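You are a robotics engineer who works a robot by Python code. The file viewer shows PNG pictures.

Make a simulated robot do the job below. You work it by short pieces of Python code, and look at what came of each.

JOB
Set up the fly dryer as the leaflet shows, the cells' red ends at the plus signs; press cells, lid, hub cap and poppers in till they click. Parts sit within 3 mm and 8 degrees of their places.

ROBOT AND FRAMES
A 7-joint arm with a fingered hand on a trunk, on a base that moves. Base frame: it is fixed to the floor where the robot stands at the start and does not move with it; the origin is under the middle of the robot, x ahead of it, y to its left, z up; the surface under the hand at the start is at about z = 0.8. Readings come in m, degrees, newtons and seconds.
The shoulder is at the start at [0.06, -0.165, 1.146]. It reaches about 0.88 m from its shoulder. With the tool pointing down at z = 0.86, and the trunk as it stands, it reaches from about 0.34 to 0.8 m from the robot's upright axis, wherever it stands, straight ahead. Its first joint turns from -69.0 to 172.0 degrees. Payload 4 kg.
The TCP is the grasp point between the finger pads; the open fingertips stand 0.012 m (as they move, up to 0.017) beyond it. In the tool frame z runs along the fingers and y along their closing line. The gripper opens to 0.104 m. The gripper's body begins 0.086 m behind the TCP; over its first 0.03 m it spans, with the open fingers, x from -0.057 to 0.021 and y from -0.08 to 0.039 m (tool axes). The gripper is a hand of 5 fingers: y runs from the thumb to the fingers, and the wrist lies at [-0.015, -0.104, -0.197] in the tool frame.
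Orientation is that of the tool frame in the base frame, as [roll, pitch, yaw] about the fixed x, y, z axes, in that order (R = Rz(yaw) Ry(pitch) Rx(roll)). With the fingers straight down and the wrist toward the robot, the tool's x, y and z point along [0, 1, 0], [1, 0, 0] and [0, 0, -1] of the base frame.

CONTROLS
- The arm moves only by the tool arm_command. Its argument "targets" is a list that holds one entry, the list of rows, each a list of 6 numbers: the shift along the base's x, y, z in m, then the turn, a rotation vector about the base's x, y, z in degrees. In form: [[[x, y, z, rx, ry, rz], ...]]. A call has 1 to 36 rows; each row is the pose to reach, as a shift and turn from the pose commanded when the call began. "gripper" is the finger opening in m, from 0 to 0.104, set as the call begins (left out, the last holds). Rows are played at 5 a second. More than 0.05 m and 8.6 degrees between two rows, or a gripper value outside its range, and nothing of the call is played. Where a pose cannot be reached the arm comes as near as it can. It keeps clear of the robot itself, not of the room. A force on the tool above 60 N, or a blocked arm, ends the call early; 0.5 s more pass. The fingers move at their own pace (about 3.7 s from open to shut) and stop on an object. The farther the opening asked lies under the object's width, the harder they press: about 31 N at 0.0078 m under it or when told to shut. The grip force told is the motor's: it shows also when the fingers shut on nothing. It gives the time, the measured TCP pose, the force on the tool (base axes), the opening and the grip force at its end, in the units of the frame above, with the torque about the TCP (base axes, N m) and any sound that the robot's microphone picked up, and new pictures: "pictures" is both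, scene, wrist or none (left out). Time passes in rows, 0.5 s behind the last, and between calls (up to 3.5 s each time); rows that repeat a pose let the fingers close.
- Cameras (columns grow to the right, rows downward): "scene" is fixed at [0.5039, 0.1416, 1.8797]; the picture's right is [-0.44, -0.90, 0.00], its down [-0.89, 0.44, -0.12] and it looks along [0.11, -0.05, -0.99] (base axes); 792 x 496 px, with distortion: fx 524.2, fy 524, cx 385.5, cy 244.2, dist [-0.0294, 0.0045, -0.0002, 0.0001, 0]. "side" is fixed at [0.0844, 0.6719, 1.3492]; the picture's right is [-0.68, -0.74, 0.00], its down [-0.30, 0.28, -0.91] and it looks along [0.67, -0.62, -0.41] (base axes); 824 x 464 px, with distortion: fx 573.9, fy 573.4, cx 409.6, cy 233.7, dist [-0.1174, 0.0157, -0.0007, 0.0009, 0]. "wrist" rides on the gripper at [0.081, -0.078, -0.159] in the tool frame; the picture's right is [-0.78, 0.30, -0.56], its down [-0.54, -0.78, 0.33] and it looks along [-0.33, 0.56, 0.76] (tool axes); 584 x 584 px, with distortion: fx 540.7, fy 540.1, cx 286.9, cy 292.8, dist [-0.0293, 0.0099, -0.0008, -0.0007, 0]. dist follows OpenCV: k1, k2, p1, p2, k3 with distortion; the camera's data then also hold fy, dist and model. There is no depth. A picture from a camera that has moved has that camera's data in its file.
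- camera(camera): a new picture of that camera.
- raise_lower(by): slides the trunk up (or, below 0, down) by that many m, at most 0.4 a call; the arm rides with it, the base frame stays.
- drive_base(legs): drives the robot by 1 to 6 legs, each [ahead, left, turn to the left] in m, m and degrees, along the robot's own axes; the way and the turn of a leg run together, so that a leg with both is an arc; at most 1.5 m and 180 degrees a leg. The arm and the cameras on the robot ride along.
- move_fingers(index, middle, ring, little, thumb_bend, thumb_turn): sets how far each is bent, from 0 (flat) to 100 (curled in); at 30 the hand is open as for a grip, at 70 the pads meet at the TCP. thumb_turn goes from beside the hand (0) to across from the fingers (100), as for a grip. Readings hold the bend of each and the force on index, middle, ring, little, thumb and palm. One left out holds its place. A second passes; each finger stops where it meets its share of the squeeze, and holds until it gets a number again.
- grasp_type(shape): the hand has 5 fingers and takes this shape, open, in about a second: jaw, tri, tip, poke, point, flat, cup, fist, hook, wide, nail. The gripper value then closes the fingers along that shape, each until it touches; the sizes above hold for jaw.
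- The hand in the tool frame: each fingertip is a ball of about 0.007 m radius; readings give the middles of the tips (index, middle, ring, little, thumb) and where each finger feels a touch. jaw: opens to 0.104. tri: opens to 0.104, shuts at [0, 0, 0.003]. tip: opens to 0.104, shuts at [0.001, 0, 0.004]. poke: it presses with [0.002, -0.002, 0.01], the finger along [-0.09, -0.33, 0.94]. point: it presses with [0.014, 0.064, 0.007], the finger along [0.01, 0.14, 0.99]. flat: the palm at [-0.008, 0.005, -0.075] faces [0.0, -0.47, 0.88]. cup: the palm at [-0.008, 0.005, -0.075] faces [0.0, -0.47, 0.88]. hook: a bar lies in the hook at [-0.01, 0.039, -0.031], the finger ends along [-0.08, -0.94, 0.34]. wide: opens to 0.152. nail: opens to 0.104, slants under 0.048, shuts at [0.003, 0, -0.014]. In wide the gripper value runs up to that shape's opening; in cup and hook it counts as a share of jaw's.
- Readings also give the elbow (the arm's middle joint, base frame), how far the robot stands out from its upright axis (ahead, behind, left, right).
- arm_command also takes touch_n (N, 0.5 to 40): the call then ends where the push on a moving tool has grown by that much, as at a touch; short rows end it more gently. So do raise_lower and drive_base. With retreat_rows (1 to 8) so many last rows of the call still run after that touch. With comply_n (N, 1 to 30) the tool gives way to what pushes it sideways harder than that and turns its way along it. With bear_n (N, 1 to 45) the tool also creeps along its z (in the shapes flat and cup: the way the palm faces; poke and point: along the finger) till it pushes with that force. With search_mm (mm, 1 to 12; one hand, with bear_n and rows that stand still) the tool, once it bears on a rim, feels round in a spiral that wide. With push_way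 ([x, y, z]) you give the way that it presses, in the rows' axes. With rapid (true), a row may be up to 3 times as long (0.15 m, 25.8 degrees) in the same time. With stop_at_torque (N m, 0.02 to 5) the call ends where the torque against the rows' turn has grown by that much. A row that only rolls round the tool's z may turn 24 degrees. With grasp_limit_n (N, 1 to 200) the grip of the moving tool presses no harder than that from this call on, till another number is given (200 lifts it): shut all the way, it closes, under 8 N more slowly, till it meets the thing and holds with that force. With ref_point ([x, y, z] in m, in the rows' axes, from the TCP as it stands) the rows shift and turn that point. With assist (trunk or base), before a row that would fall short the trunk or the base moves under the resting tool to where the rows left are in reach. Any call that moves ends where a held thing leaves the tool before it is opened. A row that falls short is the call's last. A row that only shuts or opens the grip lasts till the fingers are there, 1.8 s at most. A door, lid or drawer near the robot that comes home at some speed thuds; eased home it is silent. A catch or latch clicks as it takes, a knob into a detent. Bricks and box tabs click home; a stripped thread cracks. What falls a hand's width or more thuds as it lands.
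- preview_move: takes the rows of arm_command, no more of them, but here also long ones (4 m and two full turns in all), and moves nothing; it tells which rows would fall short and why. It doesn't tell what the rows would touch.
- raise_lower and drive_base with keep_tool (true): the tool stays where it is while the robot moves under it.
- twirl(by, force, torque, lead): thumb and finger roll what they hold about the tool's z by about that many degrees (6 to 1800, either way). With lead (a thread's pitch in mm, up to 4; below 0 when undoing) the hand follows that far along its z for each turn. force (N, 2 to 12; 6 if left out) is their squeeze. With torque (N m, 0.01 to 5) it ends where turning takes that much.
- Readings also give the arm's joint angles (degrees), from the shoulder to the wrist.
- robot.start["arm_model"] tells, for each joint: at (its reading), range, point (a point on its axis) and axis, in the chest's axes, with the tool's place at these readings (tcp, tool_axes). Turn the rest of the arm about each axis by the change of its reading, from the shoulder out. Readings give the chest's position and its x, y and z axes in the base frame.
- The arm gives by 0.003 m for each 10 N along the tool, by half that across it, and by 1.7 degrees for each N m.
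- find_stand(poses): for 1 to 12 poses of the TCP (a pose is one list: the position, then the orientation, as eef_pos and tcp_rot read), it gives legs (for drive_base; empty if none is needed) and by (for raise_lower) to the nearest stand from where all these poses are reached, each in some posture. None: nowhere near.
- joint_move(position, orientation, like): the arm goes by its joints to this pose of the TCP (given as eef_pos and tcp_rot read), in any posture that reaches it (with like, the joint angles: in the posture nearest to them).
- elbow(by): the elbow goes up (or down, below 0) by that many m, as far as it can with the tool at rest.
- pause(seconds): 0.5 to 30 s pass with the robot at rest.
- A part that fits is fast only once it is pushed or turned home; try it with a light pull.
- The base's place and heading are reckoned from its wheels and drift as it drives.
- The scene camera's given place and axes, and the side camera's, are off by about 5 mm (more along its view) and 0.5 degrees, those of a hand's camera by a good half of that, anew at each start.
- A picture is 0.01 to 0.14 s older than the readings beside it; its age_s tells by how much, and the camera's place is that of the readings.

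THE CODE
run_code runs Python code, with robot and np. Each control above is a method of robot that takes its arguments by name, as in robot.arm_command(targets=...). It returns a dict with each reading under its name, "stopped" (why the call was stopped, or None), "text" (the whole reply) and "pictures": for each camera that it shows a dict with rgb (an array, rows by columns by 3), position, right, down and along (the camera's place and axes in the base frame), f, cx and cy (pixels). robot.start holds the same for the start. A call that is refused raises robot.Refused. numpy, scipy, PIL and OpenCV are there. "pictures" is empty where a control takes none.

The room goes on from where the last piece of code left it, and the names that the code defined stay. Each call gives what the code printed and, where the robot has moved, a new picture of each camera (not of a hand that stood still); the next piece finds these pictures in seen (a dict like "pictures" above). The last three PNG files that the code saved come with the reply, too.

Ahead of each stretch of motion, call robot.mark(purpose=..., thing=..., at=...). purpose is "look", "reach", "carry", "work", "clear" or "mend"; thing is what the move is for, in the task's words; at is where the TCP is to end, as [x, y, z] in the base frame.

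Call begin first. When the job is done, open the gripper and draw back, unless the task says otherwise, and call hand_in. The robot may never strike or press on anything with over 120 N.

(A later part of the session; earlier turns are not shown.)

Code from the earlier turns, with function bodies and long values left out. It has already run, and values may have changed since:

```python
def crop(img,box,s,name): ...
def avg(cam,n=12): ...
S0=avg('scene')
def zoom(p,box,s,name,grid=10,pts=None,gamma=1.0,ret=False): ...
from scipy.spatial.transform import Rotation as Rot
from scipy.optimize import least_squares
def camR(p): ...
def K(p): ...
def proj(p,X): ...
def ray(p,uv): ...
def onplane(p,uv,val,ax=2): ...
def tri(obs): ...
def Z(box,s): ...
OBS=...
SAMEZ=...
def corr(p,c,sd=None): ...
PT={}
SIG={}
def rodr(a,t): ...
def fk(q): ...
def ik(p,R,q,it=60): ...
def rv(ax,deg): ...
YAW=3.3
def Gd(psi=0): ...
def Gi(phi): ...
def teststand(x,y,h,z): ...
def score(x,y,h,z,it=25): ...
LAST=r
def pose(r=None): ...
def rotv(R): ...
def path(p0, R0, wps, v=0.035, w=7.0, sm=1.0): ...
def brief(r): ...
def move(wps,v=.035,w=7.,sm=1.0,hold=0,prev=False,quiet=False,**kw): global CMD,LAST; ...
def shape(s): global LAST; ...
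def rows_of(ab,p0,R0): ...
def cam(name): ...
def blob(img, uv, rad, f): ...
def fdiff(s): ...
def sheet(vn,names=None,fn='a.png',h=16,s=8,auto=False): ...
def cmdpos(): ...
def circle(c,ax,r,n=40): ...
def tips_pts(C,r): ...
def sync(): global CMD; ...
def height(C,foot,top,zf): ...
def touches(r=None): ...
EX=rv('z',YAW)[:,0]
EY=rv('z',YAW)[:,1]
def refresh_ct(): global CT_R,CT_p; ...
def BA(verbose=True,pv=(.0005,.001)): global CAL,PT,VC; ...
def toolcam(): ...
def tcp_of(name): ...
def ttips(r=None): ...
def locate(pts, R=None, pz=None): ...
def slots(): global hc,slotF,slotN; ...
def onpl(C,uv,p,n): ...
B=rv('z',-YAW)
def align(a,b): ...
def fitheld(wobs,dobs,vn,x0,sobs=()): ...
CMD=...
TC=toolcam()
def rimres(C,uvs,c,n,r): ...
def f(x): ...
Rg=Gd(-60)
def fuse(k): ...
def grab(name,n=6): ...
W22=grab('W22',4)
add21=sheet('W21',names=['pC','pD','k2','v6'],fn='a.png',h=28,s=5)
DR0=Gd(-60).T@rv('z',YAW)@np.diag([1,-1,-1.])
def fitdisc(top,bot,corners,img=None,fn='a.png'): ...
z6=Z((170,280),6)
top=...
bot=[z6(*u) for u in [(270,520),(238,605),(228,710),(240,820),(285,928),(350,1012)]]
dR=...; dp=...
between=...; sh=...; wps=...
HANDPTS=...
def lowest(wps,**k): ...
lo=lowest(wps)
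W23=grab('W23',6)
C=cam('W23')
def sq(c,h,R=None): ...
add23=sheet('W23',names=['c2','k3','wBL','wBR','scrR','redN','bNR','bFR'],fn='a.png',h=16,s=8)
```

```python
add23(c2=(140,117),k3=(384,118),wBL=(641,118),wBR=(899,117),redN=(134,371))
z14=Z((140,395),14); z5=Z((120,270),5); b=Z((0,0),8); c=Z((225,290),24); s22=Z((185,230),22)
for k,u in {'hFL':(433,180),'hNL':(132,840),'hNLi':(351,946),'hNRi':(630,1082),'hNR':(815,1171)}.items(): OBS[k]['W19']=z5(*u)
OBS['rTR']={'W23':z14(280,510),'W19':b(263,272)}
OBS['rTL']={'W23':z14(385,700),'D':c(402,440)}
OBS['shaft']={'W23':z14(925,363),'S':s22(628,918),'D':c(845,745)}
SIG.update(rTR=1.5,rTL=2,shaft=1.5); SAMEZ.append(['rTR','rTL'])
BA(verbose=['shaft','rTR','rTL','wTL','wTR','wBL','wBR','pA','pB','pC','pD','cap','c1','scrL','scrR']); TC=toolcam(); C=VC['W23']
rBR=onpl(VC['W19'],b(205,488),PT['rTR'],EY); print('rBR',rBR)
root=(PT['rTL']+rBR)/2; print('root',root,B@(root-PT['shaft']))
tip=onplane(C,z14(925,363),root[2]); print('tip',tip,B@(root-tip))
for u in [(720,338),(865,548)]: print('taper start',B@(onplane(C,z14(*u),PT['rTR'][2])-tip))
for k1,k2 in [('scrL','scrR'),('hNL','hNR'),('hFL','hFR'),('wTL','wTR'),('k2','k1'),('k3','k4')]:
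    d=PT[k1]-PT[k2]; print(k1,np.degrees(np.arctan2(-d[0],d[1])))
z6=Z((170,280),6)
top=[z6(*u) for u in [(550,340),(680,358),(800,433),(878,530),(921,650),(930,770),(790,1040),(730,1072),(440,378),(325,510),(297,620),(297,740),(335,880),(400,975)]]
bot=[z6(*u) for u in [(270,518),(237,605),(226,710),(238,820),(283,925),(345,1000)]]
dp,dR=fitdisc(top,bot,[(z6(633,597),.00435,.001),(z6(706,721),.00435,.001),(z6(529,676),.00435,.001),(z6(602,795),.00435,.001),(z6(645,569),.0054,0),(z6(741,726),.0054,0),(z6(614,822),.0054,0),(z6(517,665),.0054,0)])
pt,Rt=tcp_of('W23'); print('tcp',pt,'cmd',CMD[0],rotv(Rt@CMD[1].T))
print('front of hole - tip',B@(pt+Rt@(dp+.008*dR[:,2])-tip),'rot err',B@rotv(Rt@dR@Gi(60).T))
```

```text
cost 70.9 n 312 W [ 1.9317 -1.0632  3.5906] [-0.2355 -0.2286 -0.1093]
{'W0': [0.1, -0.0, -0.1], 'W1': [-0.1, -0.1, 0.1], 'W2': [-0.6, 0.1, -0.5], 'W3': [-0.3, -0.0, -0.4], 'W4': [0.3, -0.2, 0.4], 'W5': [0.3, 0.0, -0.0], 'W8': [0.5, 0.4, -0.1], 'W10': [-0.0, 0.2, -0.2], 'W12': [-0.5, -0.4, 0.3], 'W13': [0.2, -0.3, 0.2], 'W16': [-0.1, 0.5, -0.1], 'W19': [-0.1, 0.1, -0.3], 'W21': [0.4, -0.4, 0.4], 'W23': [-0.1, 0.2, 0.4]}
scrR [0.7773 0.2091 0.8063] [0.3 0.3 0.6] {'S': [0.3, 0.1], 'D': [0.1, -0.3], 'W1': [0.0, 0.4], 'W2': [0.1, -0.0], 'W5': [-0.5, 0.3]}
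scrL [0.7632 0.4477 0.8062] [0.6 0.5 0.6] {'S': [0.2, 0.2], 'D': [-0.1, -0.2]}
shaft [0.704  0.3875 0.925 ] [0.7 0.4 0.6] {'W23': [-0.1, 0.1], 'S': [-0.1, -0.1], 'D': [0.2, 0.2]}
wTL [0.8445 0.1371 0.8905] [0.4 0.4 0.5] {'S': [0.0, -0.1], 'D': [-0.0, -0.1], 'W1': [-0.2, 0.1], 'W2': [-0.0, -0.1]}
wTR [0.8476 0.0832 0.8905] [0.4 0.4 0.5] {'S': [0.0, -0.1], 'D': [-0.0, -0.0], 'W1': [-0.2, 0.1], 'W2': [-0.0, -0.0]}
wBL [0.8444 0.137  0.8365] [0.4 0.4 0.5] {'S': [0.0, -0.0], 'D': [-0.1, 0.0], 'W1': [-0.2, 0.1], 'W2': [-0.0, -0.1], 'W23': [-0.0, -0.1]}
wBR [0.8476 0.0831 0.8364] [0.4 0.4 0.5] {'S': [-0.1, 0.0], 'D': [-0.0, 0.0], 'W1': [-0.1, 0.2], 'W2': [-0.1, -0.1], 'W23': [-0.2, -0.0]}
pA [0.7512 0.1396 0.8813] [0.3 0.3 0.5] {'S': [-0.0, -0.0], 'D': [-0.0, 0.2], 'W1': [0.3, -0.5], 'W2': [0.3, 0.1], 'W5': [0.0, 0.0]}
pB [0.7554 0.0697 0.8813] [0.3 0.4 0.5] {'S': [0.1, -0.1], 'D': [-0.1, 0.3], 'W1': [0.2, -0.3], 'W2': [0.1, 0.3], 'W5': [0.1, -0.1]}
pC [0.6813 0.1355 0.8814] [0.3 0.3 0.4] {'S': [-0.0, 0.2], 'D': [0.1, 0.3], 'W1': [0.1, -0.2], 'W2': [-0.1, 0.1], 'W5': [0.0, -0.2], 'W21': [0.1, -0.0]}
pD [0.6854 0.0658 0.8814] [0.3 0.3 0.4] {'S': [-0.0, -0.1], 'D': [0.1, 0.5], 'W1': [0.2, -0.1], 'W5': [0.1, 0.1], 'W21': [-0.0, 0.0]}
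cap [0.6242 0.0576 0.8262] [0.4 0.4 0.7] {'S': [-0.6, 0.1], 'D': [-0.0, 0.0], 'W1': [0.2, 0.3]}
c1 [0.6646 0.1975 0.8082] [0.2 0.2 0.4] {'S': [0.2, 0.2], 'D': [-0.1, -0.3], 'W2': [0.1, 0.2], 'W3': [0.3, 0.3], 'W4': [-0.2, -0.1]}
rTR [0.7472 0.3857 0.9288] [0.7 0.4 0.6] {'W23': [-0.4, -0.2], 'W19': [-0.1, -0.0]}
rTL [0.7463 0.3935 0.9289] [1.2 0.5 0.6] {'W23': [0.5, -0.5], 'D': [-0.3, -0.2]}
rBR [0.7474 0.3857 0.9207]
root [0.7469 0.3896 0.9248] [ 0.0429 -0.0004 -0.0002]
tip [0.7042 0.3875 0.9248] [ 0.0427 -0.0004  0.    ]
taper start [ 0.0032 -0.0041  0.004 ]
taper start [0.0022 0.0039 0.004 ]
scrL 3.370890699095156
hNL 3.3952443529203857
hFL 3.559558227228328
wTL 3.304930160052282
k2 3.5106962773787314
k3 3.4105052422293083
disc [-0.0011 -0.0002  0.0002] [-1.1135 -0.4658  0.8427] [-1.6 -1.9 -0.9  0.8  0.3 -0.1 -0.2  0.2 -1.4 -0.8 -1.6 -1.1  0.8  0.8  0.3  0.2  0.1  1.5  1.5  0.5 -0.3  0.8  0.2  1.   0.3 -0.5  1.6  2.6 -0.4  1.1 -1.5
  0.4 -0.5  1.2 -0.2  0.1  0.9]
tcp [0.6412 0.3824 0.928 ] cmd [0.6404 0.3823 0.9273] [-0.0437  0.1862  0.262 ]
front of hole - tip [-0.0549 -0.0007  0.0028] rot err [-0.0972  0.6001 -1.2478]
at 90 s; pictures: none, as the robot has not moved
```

```python
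YAW=3.4; EX=rv('z',YAW)[:,0]; EY=rv('z',YAW)[:,1]; B=rv('z',-YAW)
tip=np.array([.7041,.3874,.9249])
Rw=Gi(60)@Rot.from_rotvec(np.radians([-.8,-.8,.85])).as_matrix().T      # wanted true orientation
hp=dp+.006*dR[:,2]
off=CMD[0]-pt; Ri=(Rw@Rt.T)@CMD[1]
def at(s): return tip+s*EX-Rw@hp+off
r=move([(at(-.03),Ri,.012),(at(-.008),None,.008)],sm=.6,quiet=True)
r=move([(at(.012),None)],v=.002,sm=.3,touch_n=4)
W24=grab('W24',4); zoom(W24,(150,280,370,490),6,'b.png',grid=0)
```

```text
stopped: None | err mm [0.1 0.6 0.5] deg [ 0.09  0.17 -0.19]
t: 94.7 | eef_pos: [0.7091, 0.3869, 0.925] | tcp_rot: [-88.8, -30.7, -87.9] | contact_force: [-0.4, 0.2, -1.5] | torque: [-0.01, 0.05, 0.01] | finger_gap: 0.0375 | grasp_force: 12.2 | bend: [57.0, 57.0, 100.0, 100.0, 55.0, 100.0] | finger forces: [6.1, 4.4, 0.1, 0.0, 10.1, 0.0] | fingertips: [[0.0085, 0.024, 0.004], [-0.0089, 0.0251, 0.0037], [-0.025, -0.0052, -0.0659], [-0.0371, -0.007, -0.0709], [0.0011, -0.0271, 0.0032]] | touch: [[0.0078, 0.0198, 0.0033], [-0.0071, 0.0202, 0.0047], -, -, [0.0008, -0.0223, 0.0028]] | joint angles: [88.5, 4.6, -113.6, 80.6, -140.3, 97.1, 86.5] | joints allow a turn about the tool's z of: [60.0, -70.0]
stopped: None | err mm [0.  0.2 0.4] deg [ 0.09  0.26 -0.14]
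at 95 s; pictures: scene, wrist, side, b.png
```

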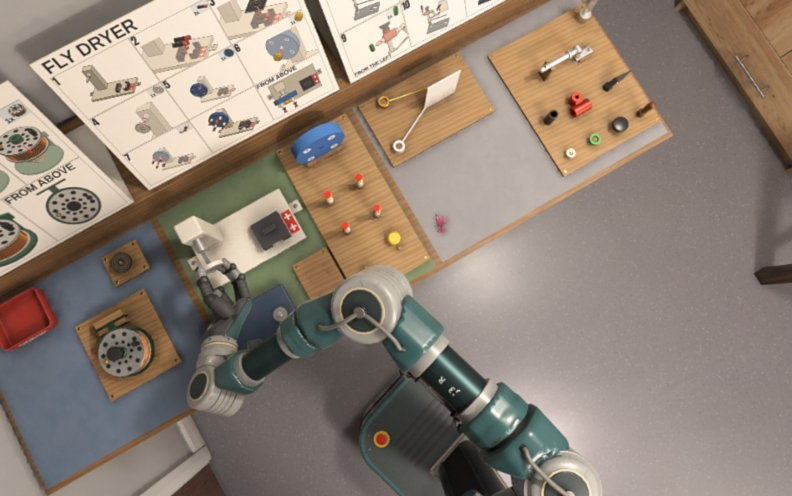

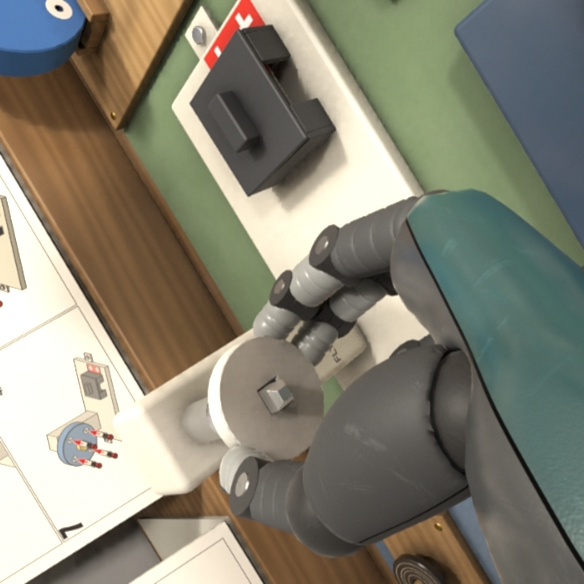

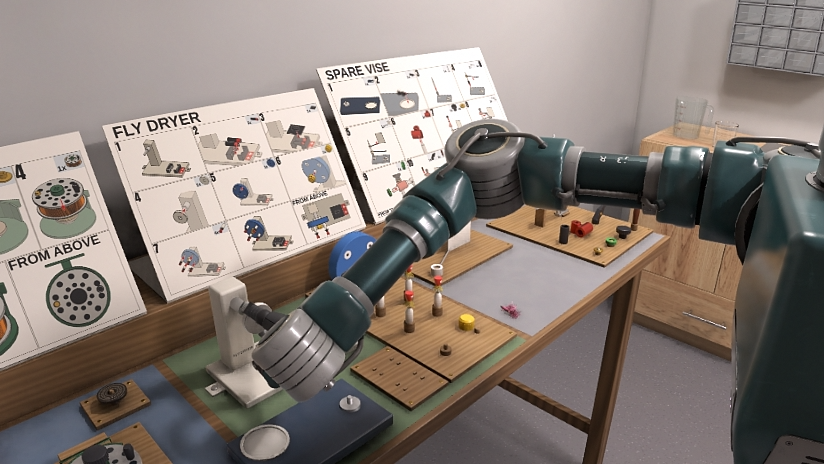

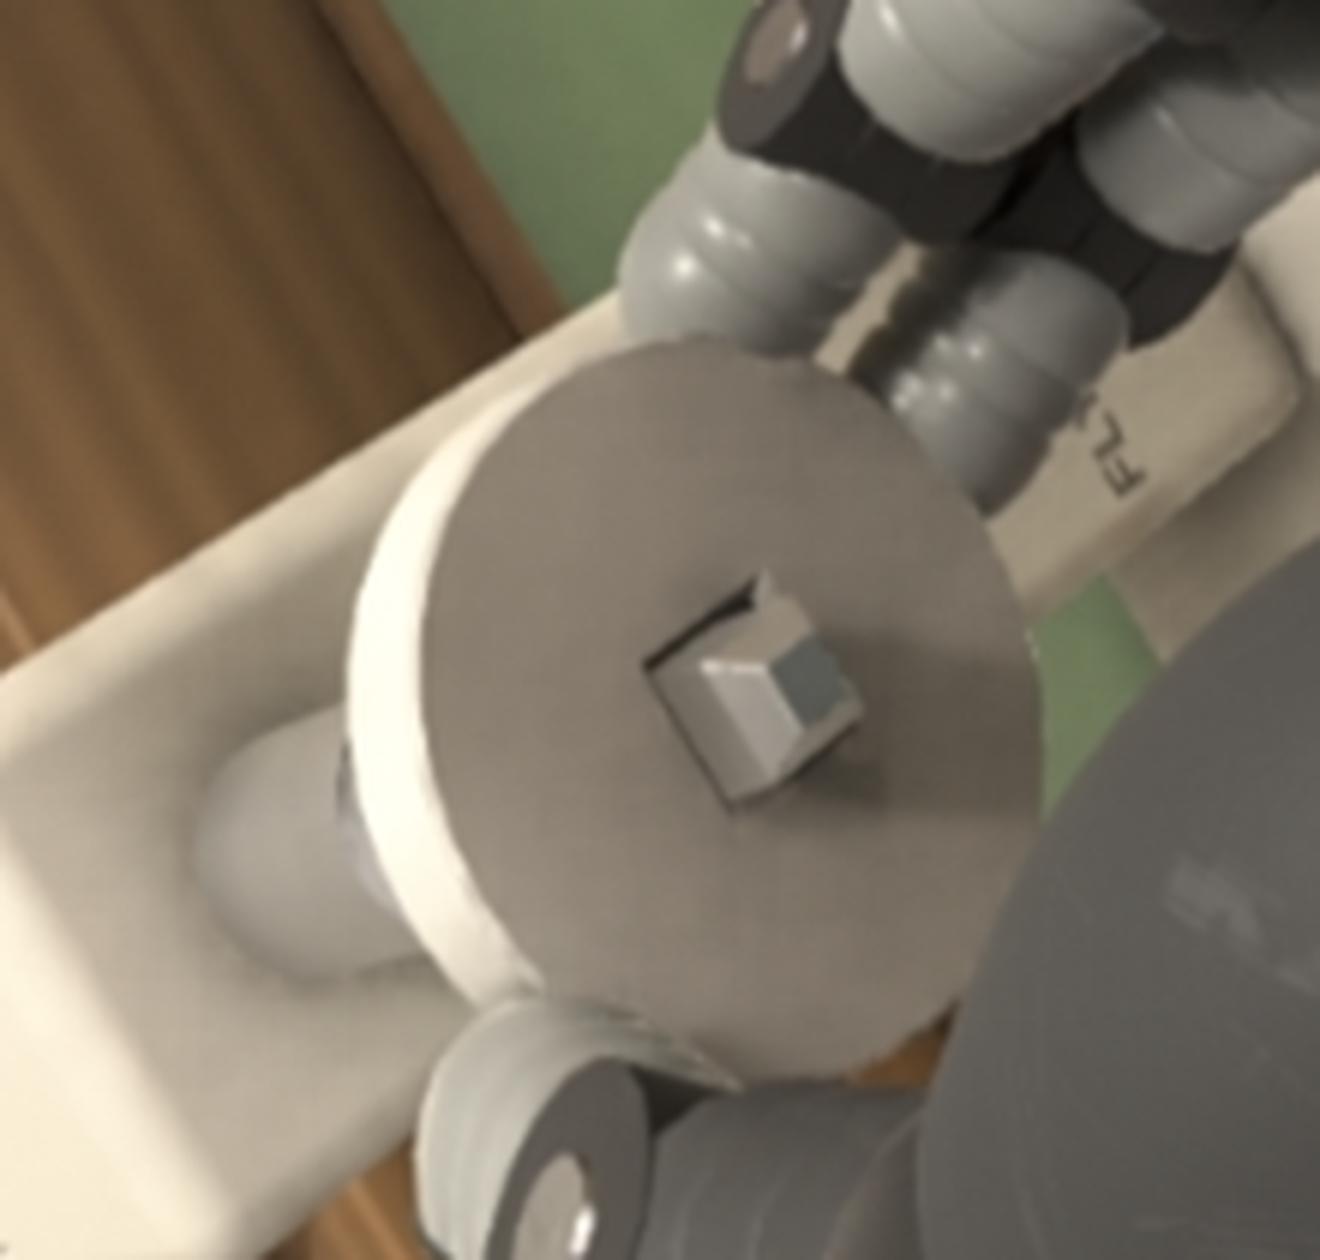

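```python
off=off+[0,0,-.0004]
r=move([(at(.036),None,.005),(at(.0445),None,.0015)],sm=.3,touch_n=5)
print('s =',(pose()[0]-at(0))@EX)
W25=grab('W25',4); zoom(W25,(150,280,370,490),6,'b.png',grid=0)
Sn=avg('scene',6); zoom(Sn,(175,215,245,295),12,'c.png',grid=0,pts=np.vstack([proj(VC['S'],circle(tip+.0427*EX,EX,.022)),proj(VC['S'],circle(tip+.0347*EX,EX,.022))]))
```

```text
t: 97.4 | eef_pos: [0.7416, 0.3885, 0.9239] | tcp_rot: [-88.8, -30.7, -88.0] | contact_force: [-3.7, -0.8, 0.8] | torque: [-0.02, 0.02, -0.03] | finger_gap: 0.0374 | grasp_force: 12.2 | bend: [57.0, 57.0, 100.0, 100.0, 55.0, 100.0] | finger forces: [5.8, 4.8, 0.0, 0.0, 10.9, 0.0] | fingertips: [[0.0085, 0.024, 0.004], [-0.0088, 0.0244, 0.0042], [-0.025, -0.0052, -0.0659], [-0.0371, -0.007, -0.0709], [0.0009, -0.0271, 0.0025]] | touch: [[0.0068, 0.0202, 0.0047], [-0.0068, 0.0205, 0.0039], -, -, [0.0002, -0.0214, 0.0034]] | joint angles: [88.0, 4.2, -113.7, 74.3, -140.7, 92.6, 83.0] | joints allow a turn about the tool's z of: [60.0, -100.0]
stopped: None | err mm [ 0.1 -0.2 -0.3] deg [ 0.09  0.25 -0.24]
s = 0.044560107651083425
at 97 s; pictures: scene, wrist, side, b.png, c.png
```

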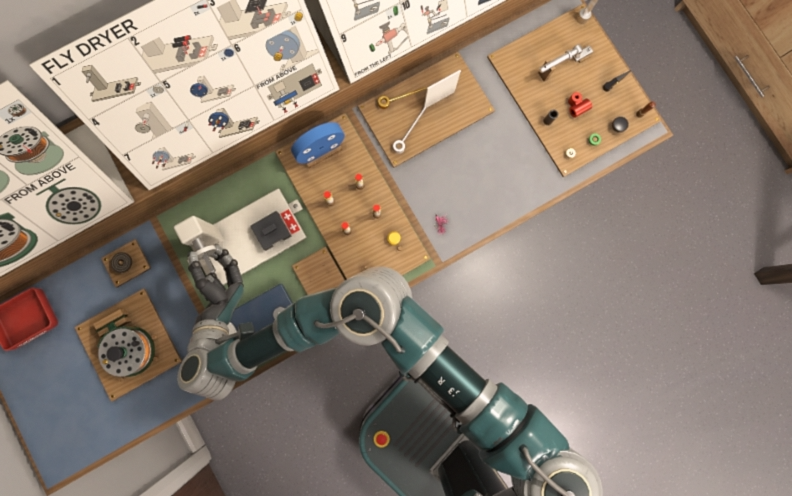

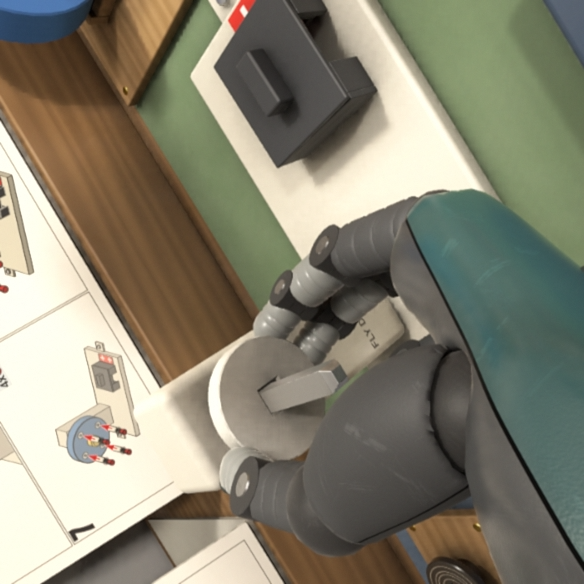

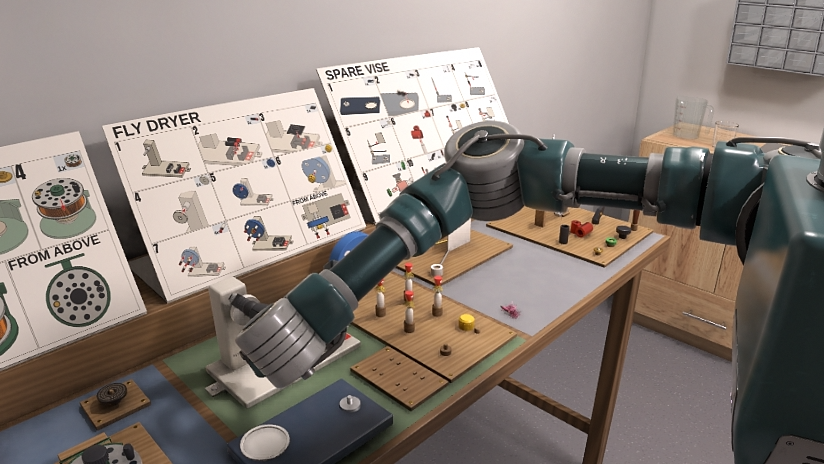

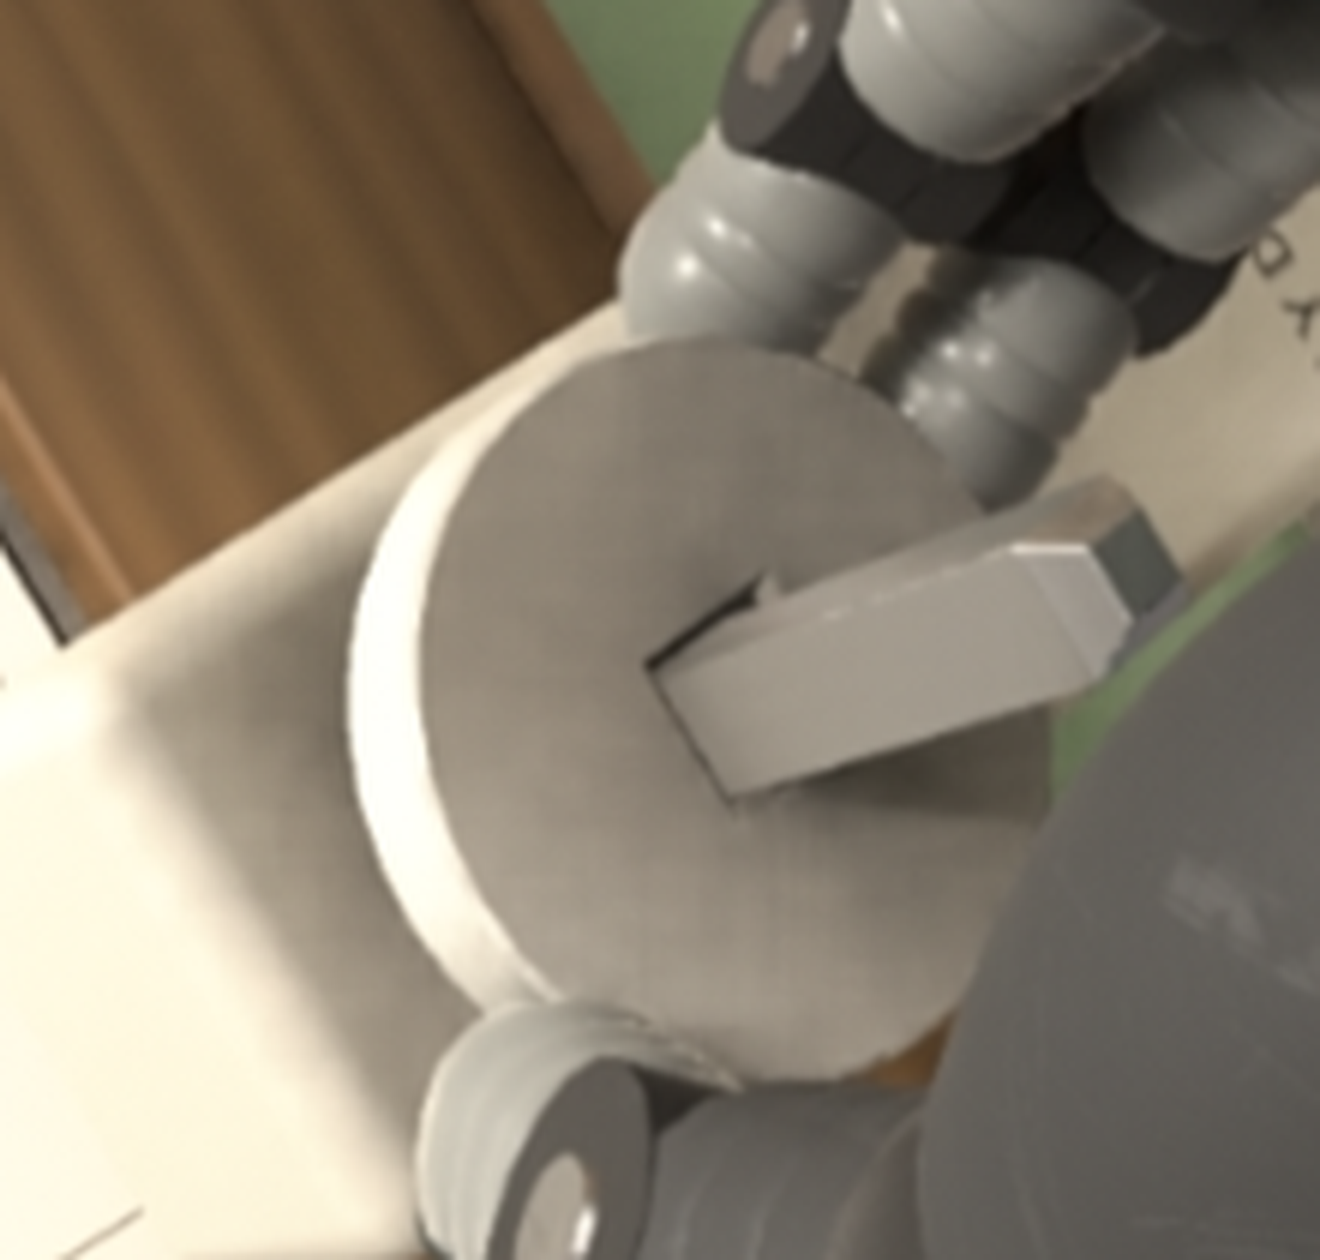

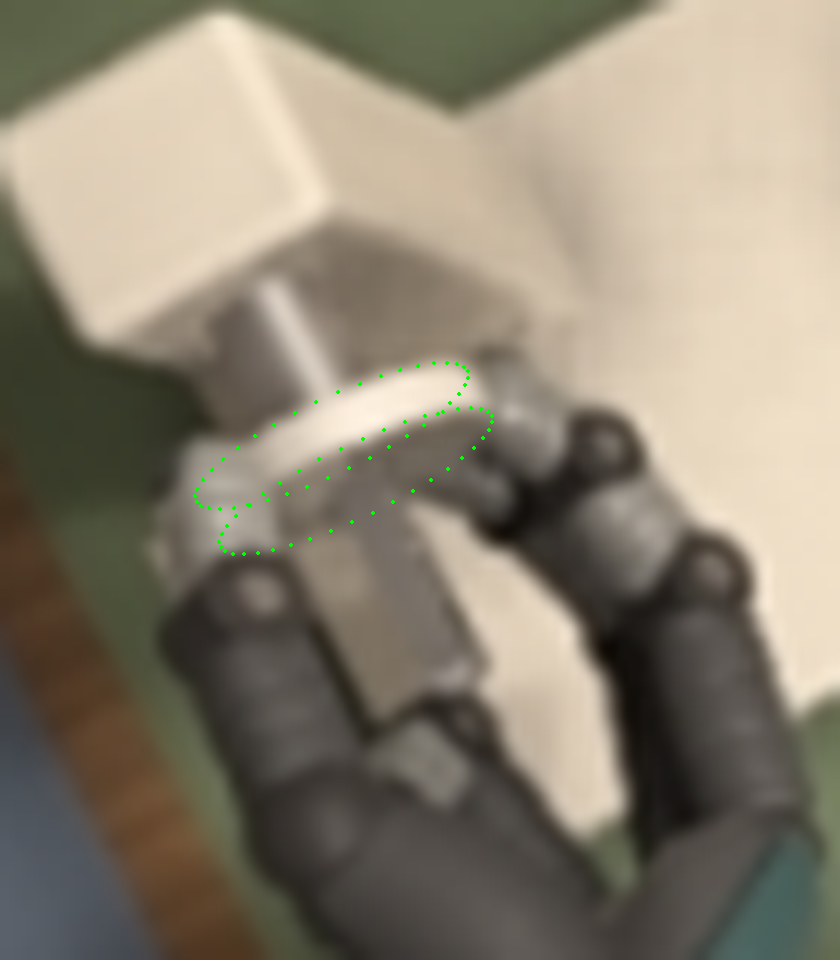

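```python
WK=['wTL','wTR','wBL','wBR']; wc=np.mean([PT[k] for k in WK],0); print(wc,[B@(PT[k]-wc) for k in WK])
w=Z((0,180),5); C=VC['W1']
fr=[w(*u) for u in [(833,320),(870,225),(960,190),(1100,232),(1230,345),(1320,490),(1340,610),(1290,697),(1220,712)]]
bk=[w(*u) for u in [(1050,122),(1180,158),(1320,275),(1400,410),(1417,500)]]
s=least_squares(lambda x:np.r_[rimres(C,fr,wc+x[2]*EX,EX,x[0]),rimres(C,bk,wc+x[1]*EX,EX,x[0])],[.055,.02,0],x_scale=.001); print(s.x,np.abs(s.fun).max())
WR,WT=s.x[:2]
pw=wc+(WT/2-.001)*EX+[0,0,.041]
p=CMD[0].copy()
wps=[(p-.055*EX,None,.02),(p-.085*EX+[0,-.04,.02],between(Ri,Gd(-40),.2)),((.72,.2,.985),Gd(-40)),(pw+[-.01,0,.075],Gd(0)),(pw+[0,0,.04],None,.02)]
move(wps,prev=True); lowest(wps)
ab=path(*CMD,wps)
for p_,R_ in ab[:12]: print(np.round(B@(p_-tip),3),np.round([B@(p_+R_@f-tip) for f in ([0,.042,.012],[0,-.042,.012])],3).tolist())
```

```text
[0.8461 0.1101 0.8635] [array([0.0001, 0.0271, 0.027 ]), array([-0.    , -0.0269,  0.027 ]), array([-0.   ,  0.027, -0.027]), array([-0.0001, -0.0271, -0.027 ])]
[0.0545 0.0244 0.0006] 0.0009298224398875329
32 rows; every row is in reach
fingertips at the last pose, as now bent (base frame): [[0.881, 0.121, 0.941], [0.882, 0.103, 0.941], [0.854, 0.085, 1.01], [0.854, 0.073, 1.016], [0.83, 0.109, 0.941]]
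lowest z of wrist, cam, knuckles.. [1.0014 1.0291 0.8509 0.8863 0.8581 1.0007 0.9607] max x [0.7543 0.7746 0.9106 0.9109 0.9006 0.7762 0.7808]
[ 0.032 -0.001 -0.001] [[0.045, -0.023, -0.037], [0.044, 0.02, 0.036]]
[ 0.018 -0.001 -0.001] [[0.031, -0.023, -0.037], [0.03, 0.02, 0.036]]
[-0.001 -0.001 -0.001] [[0.012, -0.023, -0.036], [0.01, 0.02, 0.036]]
[-0.017 -0.005  0.001] [[-0.004, -0.027, -0.034], [-0.005, 0.018, 0.037]]
[-0.027 -0.013  0.005] [[-0.015, -0.036, -0.029], [-0.016, 0.013, 0.039]]
[-0.036 -0.023  0.01 ] [[-0.023, -0.048, -0.023], [-0.024, 0.006, 0.041]]
[-0.043 -0.033  0.015] [[-0.031, -0.06, -0.017], [-0.033, -0.002, 0.043]]
[-0.047 -0.043  0.02 ] [[-0.034, -0.072, -0.011], [-0.037, -0.009, 0.045]]
[-0.045 -0.053  0.023] [[-0.032, -0.083, -0.007], [-0.037, -0.016, 0.044]]
[-0.042 -0.062  0.025] [[-0.028, -0.093, -0.002], [-0.035, -0.023, 0.044]]
[-0.038 -0.072  0.028] [[-0.023, -0.104, 0.002], [-0.034, -0.031, 0.043]]
[-0.035 -0.081  0.031] [[-0.019, -0.114, 0.006], [-0.033, -0.039, 0.042]]
at 97 s; pictures: scene, wrist, side
```

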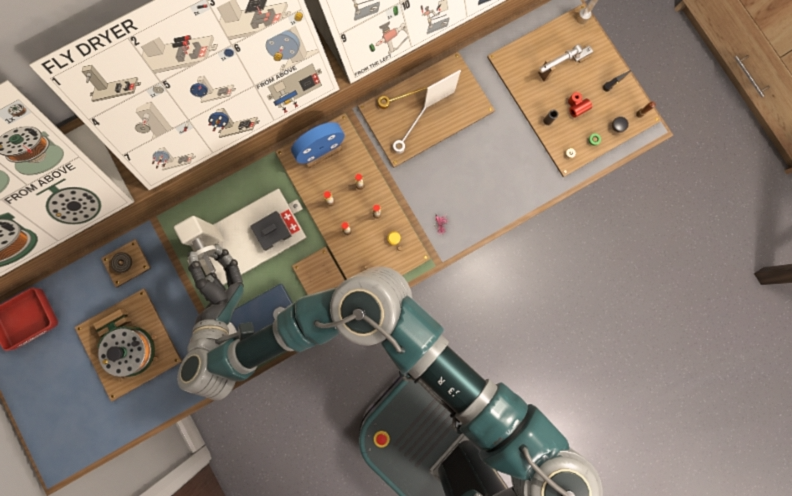

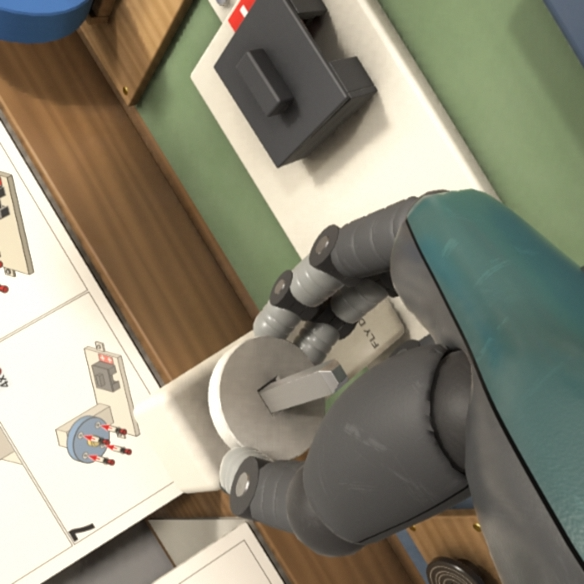

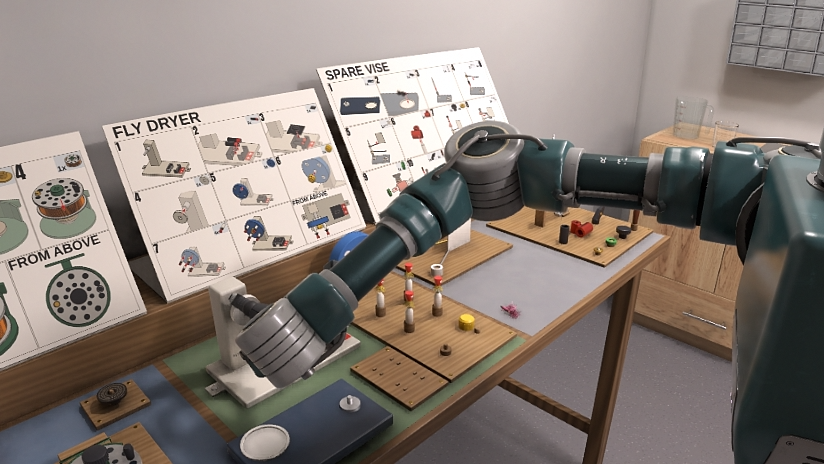

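```python
a1=tri([(VC['S'],(339,88.7)),(VC['D'],(365.3,226.3))]); a2=tri([(VC['S'],(351,82.5)),(VC['D'],(374,223))]); print(a1,a2)
print('rail foot',onplane(VC['D'],(300,297),.80),'rail top',onpl(VC['D'],(232,275.5),onplane(VC['D'],(300,297),.80),EX))
print('leaflet in bench frame from wheel grip',B@(a1[0]-pw))
if (B@(a1[0]-pw))[0]>.07:
    robot.mark(purpose='clear',thing='white disc',at=list(p-.055*EX))
    move([(p-.0005*EX,None)],sm=.1,gripper=.055)
    robot.mark(purpose='reach',thing='blue wheel',at=list(pw))
    wps[0]=(p-.06*EX,None,.02)
    move(wps,w=7.5)
    W26=grab('W26',4); C=cam('W26')
    zoom(W26,(40,260,400,584),4,'b.png',grid=20,pts=proj(C,[PT[k] for k in WK]))
    Dn=avg('side',6); zoom(Dn,(210,275,280,340),14,'c.png',grid=0,pts=np.vstack([proj(VC['D'],circle(tip+.0427*EX,EX,.022)),proj(VC['D'],circle(tip+.0347*EX,EX,.022))]))
```

```text
(array([0.9325, 0.0256, 0.8842]), [array([-0.1, -0. ]), array([0.1, 0. ])]) (array([ 0.9351, -0.0008,  0.8827]), [array([-0.7, -0.3]), array([0.7, 0.1])])
rail foot [0.9089 0.2048 0.8   ] rail top [0.9012 0.3345 0.8961]
leaflet in bench frame from wheel grip [ 0.0701 -0.0895 -0.0203]
t: 99.1 | eef_pos: [0.7405, 0.3882, 0.9245] | tcp_rot: [-88.8, -30.7, -87.9] | contact_force: [0.5, -0.3, 0.3] | torque: [0.01, -0.01, -0.02] | finger_gap: 0.0544 | grasp_force: 0.0 | bend: [49.0, 49.0, 96.0, 97.0, 49.0, 100.0] | finger forces: [0.0, 0.1, 0.0, 0.0, 0.0, 0.1] | fingertips: [[0.0087, 0.0339, 0.0041], [-0.0096, 0.0334, 0.0038], [-0.0247, -0.0066, -0.0568], [-0.0369, -0.0074, -0.0627], [0.0, -0.036, 0.003]] | joint angles: [88.1, 4.3, -113.7, 74.4, -140.8, 92.5, 83.0] | joints allow a turn about the tool's z of: [60.0, -100.0]
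stopped: None | err mm [-0.5 -0.4  0.3] deg [ 0.09  0.26 -0.14]
t: 105.5 | eef_pos: [0.8574, 0.1098, 0.9447] | tcp_rot: [-179.9, 0.3, 93.5] | contact_force: [1.1, 0.3, 0.4] | torque: [0.02, -0.01, 0.0] | finger_gap: 0.0545 | grasp_force: 0.1 | bend: [49.0, 49.0, 95.0, 96.0, 49.0, 100.0] | finger forces: [0.0, 0.1, 0.0, 0.1, 0.0, 0.0] | fingertips: [[0.0087, 0.0339, 0.0041], [-0.0096, 0.0334, 0.0038], [-0.0247, -0.0069, -0.0555], [-0.036, -0.0084, -0.0621], [0.0, -0.036, 0.003]] | joint angles: [107.9, 46.1, -121.7, 71.7, -100.9, 49.5, -129.5] | joints allow a turn about the tool's z of: [80.0, -20.0]
stopped: None | err mm [ 0.2 -0.9  0.2] deg [-0.31  0.08  0.1 ]
at 105 s; pictures: scene, wrist, side, b.png, c.png
```

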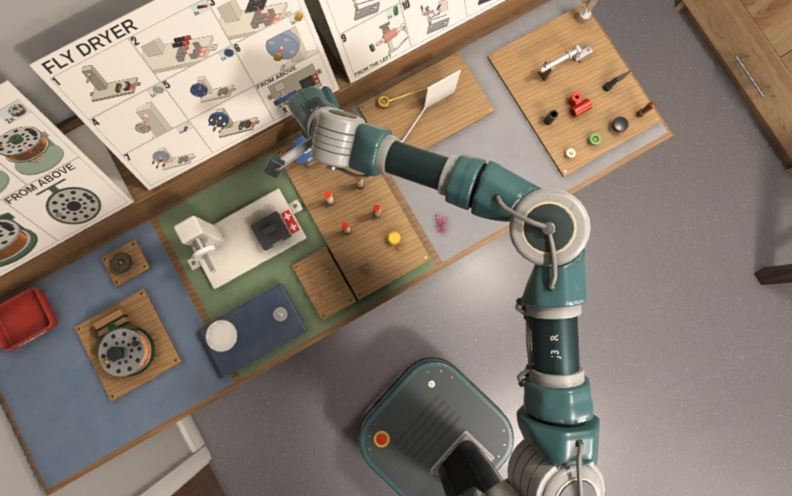

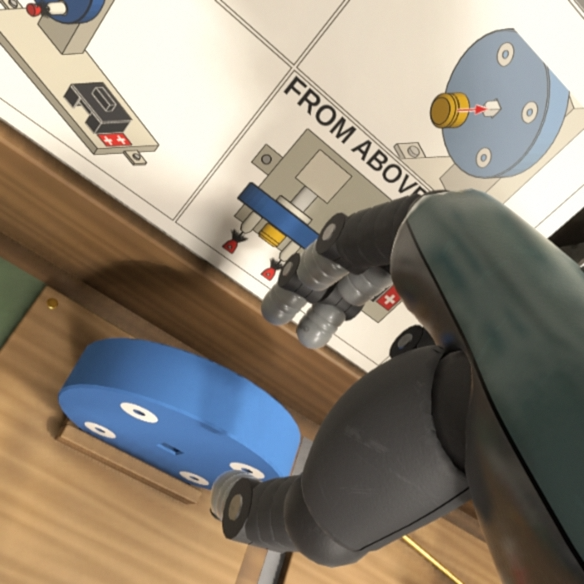

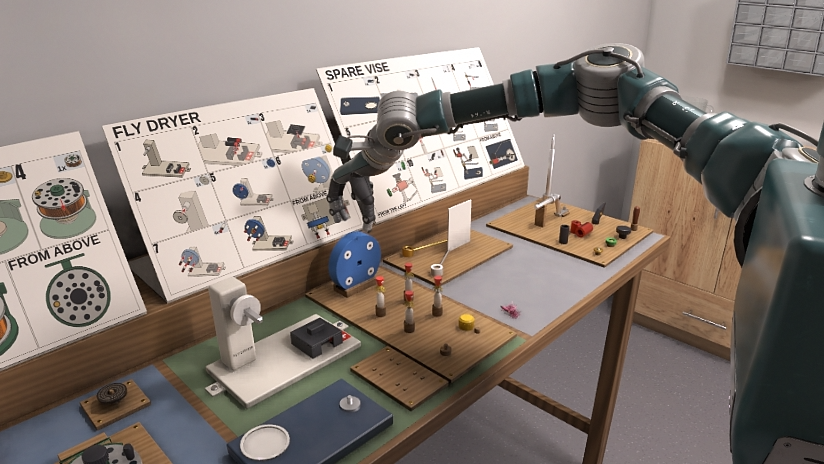

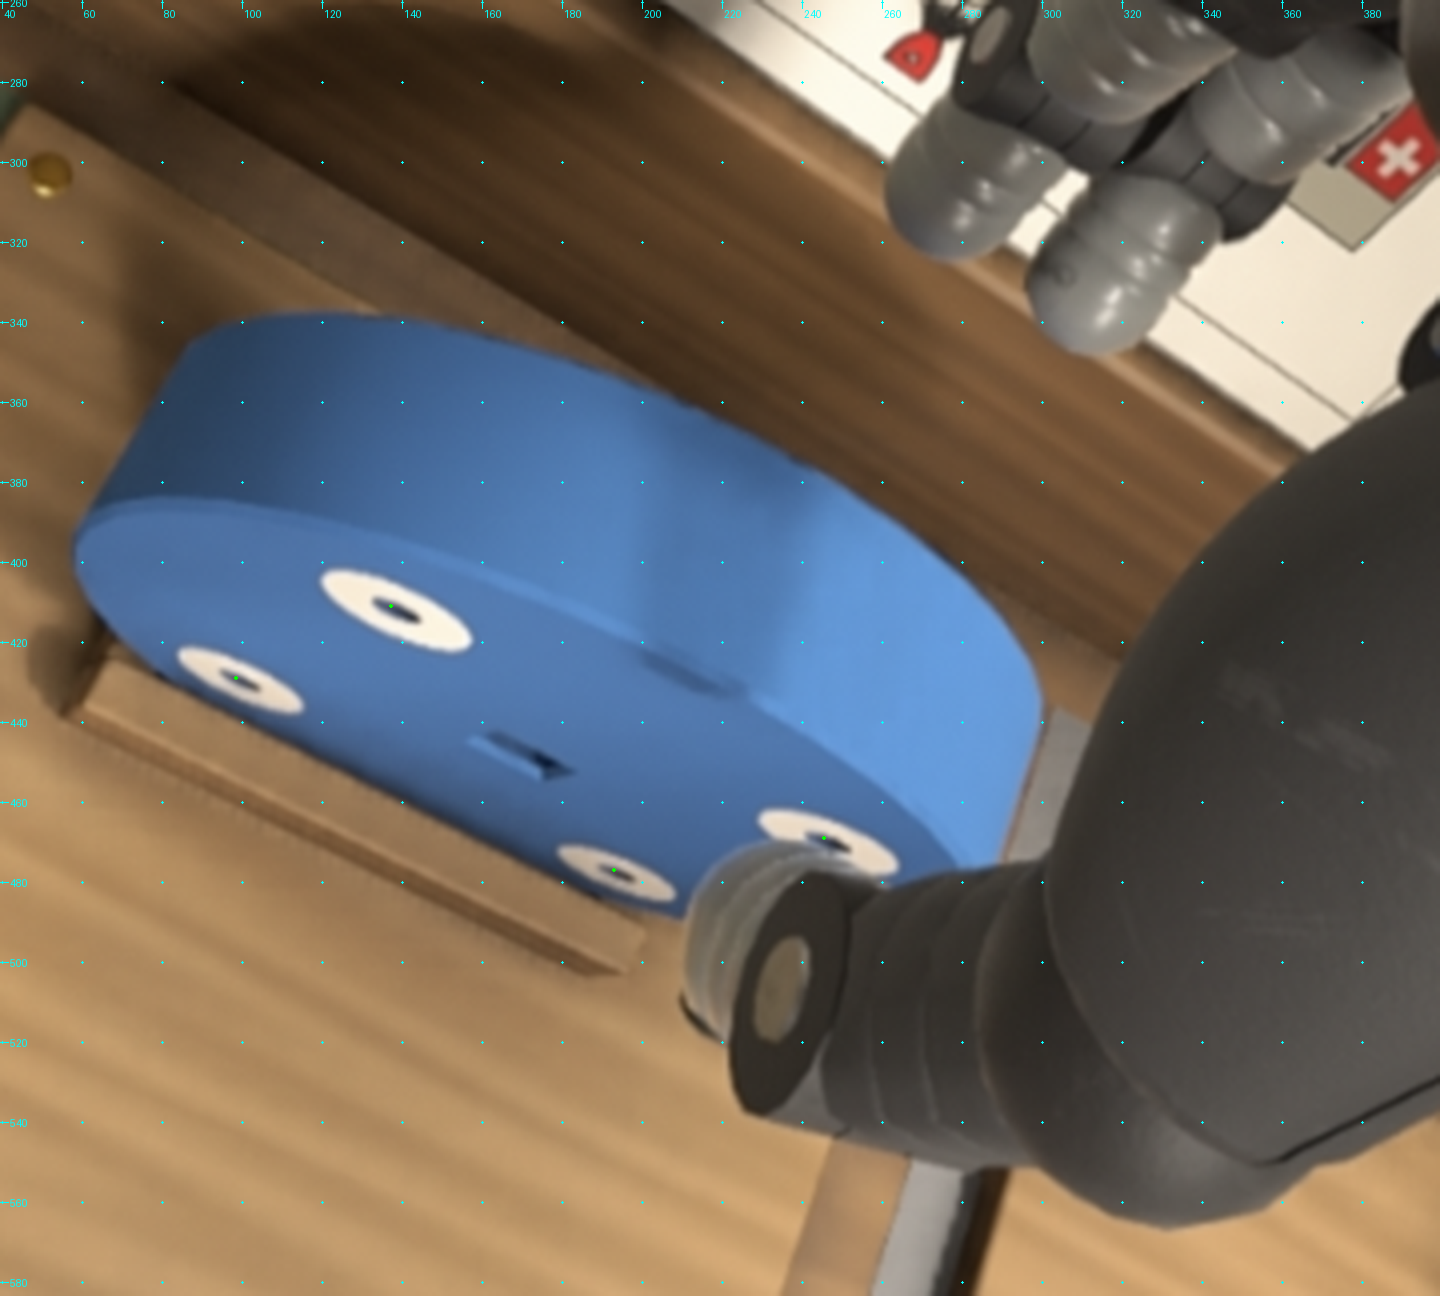

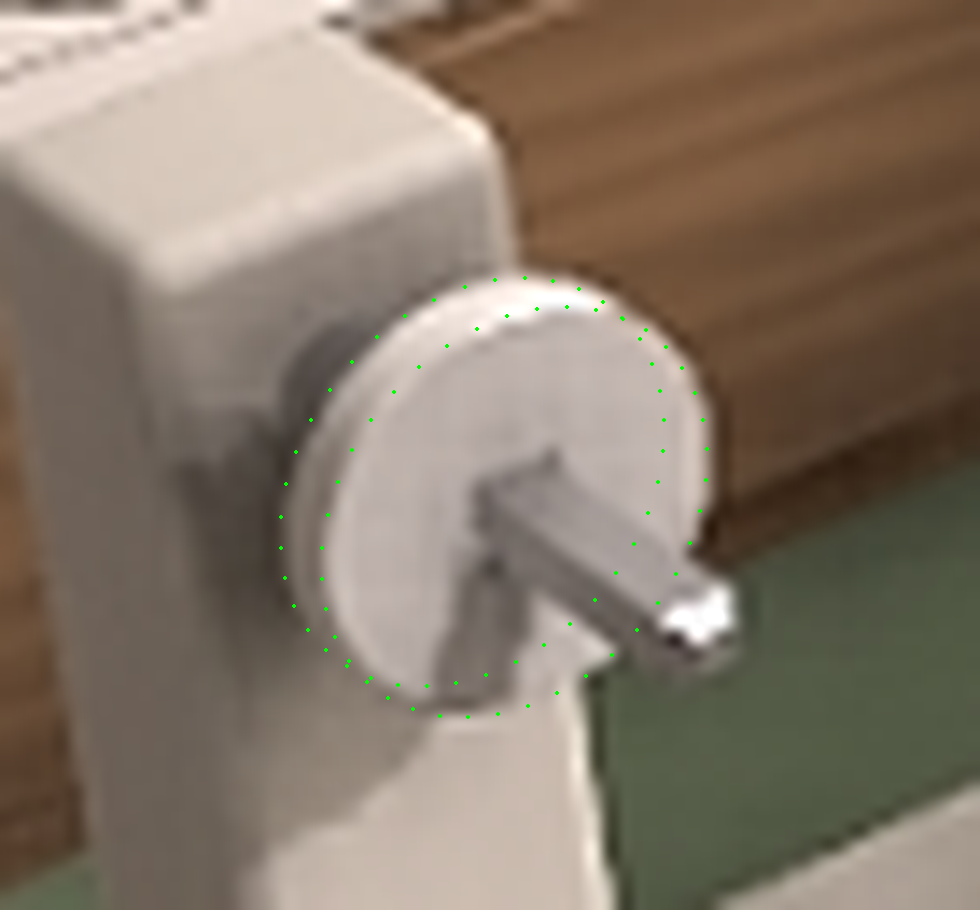

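```python
z4=Z((40,260),4)
for k,u in {'wTL':(396,611),'wBL':(241,680),'wBR':(617,873),'wTR':(828,841),'k3':(50,175)}.items(): OBS[k]['W26']=z4(*u)
pw=wc+(.012-.0005)*EX+[0,0,.041]
move([(pw,None)],v=.006,sm=.6,gripper=.038)
move([(CMD[0],None)],sm=.1,hold=2,gripper=0.0,grasp_limit_n=18)
if LAST['finger_gap']>.015 and LAST['grasp_force']>8:
    robot.mark(purpose='carry',thing='blue wheel',at=list(tip+.023*EX+[0,0,.041]))
    move([(pw+[0,0,.015],None,.008),(pw+[-.003,.003,.05],None,.015)],sm=.6)
W27=grab('W27',4)
zoom(W27,(40,230,400,584),4,'b.png',grid=20)
Dn=avg('side',6); zoom(Dn,(315,180,395,280),11,'c.png',grid=0)
```

```text
t: 107.3 | eef_pos: [0.8588, 0.1093, 0.9054] | tcp_rot: [-179.9, 0.3, 93.5] | contact_force: [0.0, 0.0, -0.3] | torque: [0.03, 0.02, -0.01] | finger_gap: 0.0387 | grasp_force: 0.0 | bend: [55.0, 55.0, 95.0, 96.0, 54.0, 100.0] | finger forces: [0.0, 0.0, 0.0, 0.1, 0.1, 0.1] | fingertips: [[0.0076, 0.0263, 0.0041], [-0.0086, 0.0258, 0.0039], [-0.0251, -0.0071, -0.0549], [-0.0355, -0.0077, -0.0616], [0.0004, -0.0271, 0.0022]] | joint angles: [104.7, 45.2, -124.0, 71.1, -102.8, 45.0, -126.4] | joints allow a turn about the tool's z of: [80.0, -20.0]
stopped: None | err mm [ 1.3 -1.5  0.9] deg [-0.31  0.08  0.1 ]
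t: 109.3 | eef_pos: [0.8588, 0.1095, 0.9053] | tcp_rot: [-180.0, 0.2, 93.5] | contact_force: [0.3, 0.4, -0.4] | mean force: [0.05, 0.16, 0.04] | torque: [0.01, 0.02, -0.02] | finger_gap: 0.0166 | grasp_force: 18.5 | bend: [64.0, 64.0, 100.0, 100.0, 62.0, 100.0] | finger forces: [8.6, 9.1, 0.0, 0.1, 17.2, 0.0] | fingertips: [[0.008, 0.0151, 0.0044], [-0.0089, 0.0154, 0.0044], [-0.0241, -0.0069, -0.0629], [-0.0366, -0.0075, -0.0683], [-0.0001, -0.0174, 0.0029]] | touch: [[0.0075, 0.0107, 0.0037], [-0.0087, 0.0096, 0.0041], -, -, [-0.0003, -0.0132, 0.0038]] | joint angles: [104.7, 45.3, -124.1, 71.1, -102.9, 44.9, -126.4] | joints allow a turn about the tool's z of: [80.0, -20.0]
stopped: None | err mm [ 1.3 -1.3  0.8] deg [-0.2  -0.01  0.1 ]
t: 110.9 | eef_pos: [0.8561, 0.1122, 0.9535] | tcp_rot: [-180.0, 0.1, 93.4] | contact_force: [0.5, 0.1, -0.2] | torque: [0.0, 0.01, 0.0] | finger_gap: 0.0159 | grasp_force: 17.9 | bend: [63.0, 64.0, 100.0, 100.0, 62.0, 100.0] | finger forces: [8.3, 9.1, 0.0, 0.0, 17.4, 0.0] | fingertips: [[0.008, 0.0151, 0.0044], [-0.0089, 0.0154, 0.0044], [-0.0244, -0.005, -0.0651], [-0.0366, -0.0049, -0.0696], [-0.0001, -0.0174, 0.0029]] | touch: [[0.008, 0.0112, 0.0038], [-0.0089, 0.0095, 0.0042], -, -, [-0.0003, -0.0127, 0.0034]] | joint angles: [109.3, 46.0, -122.2, 72.4, -100.3, 50.3, -129.4] | joints allow a turn about the tool's z of: [80.0, -20.0]
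stopped: None | err mm [ 1.6 -1.6 -1. ] deg [-0.1  -0.01 -0.  ]
at 111 s; pictures: scene, wrist, side, b.png, c.png
```

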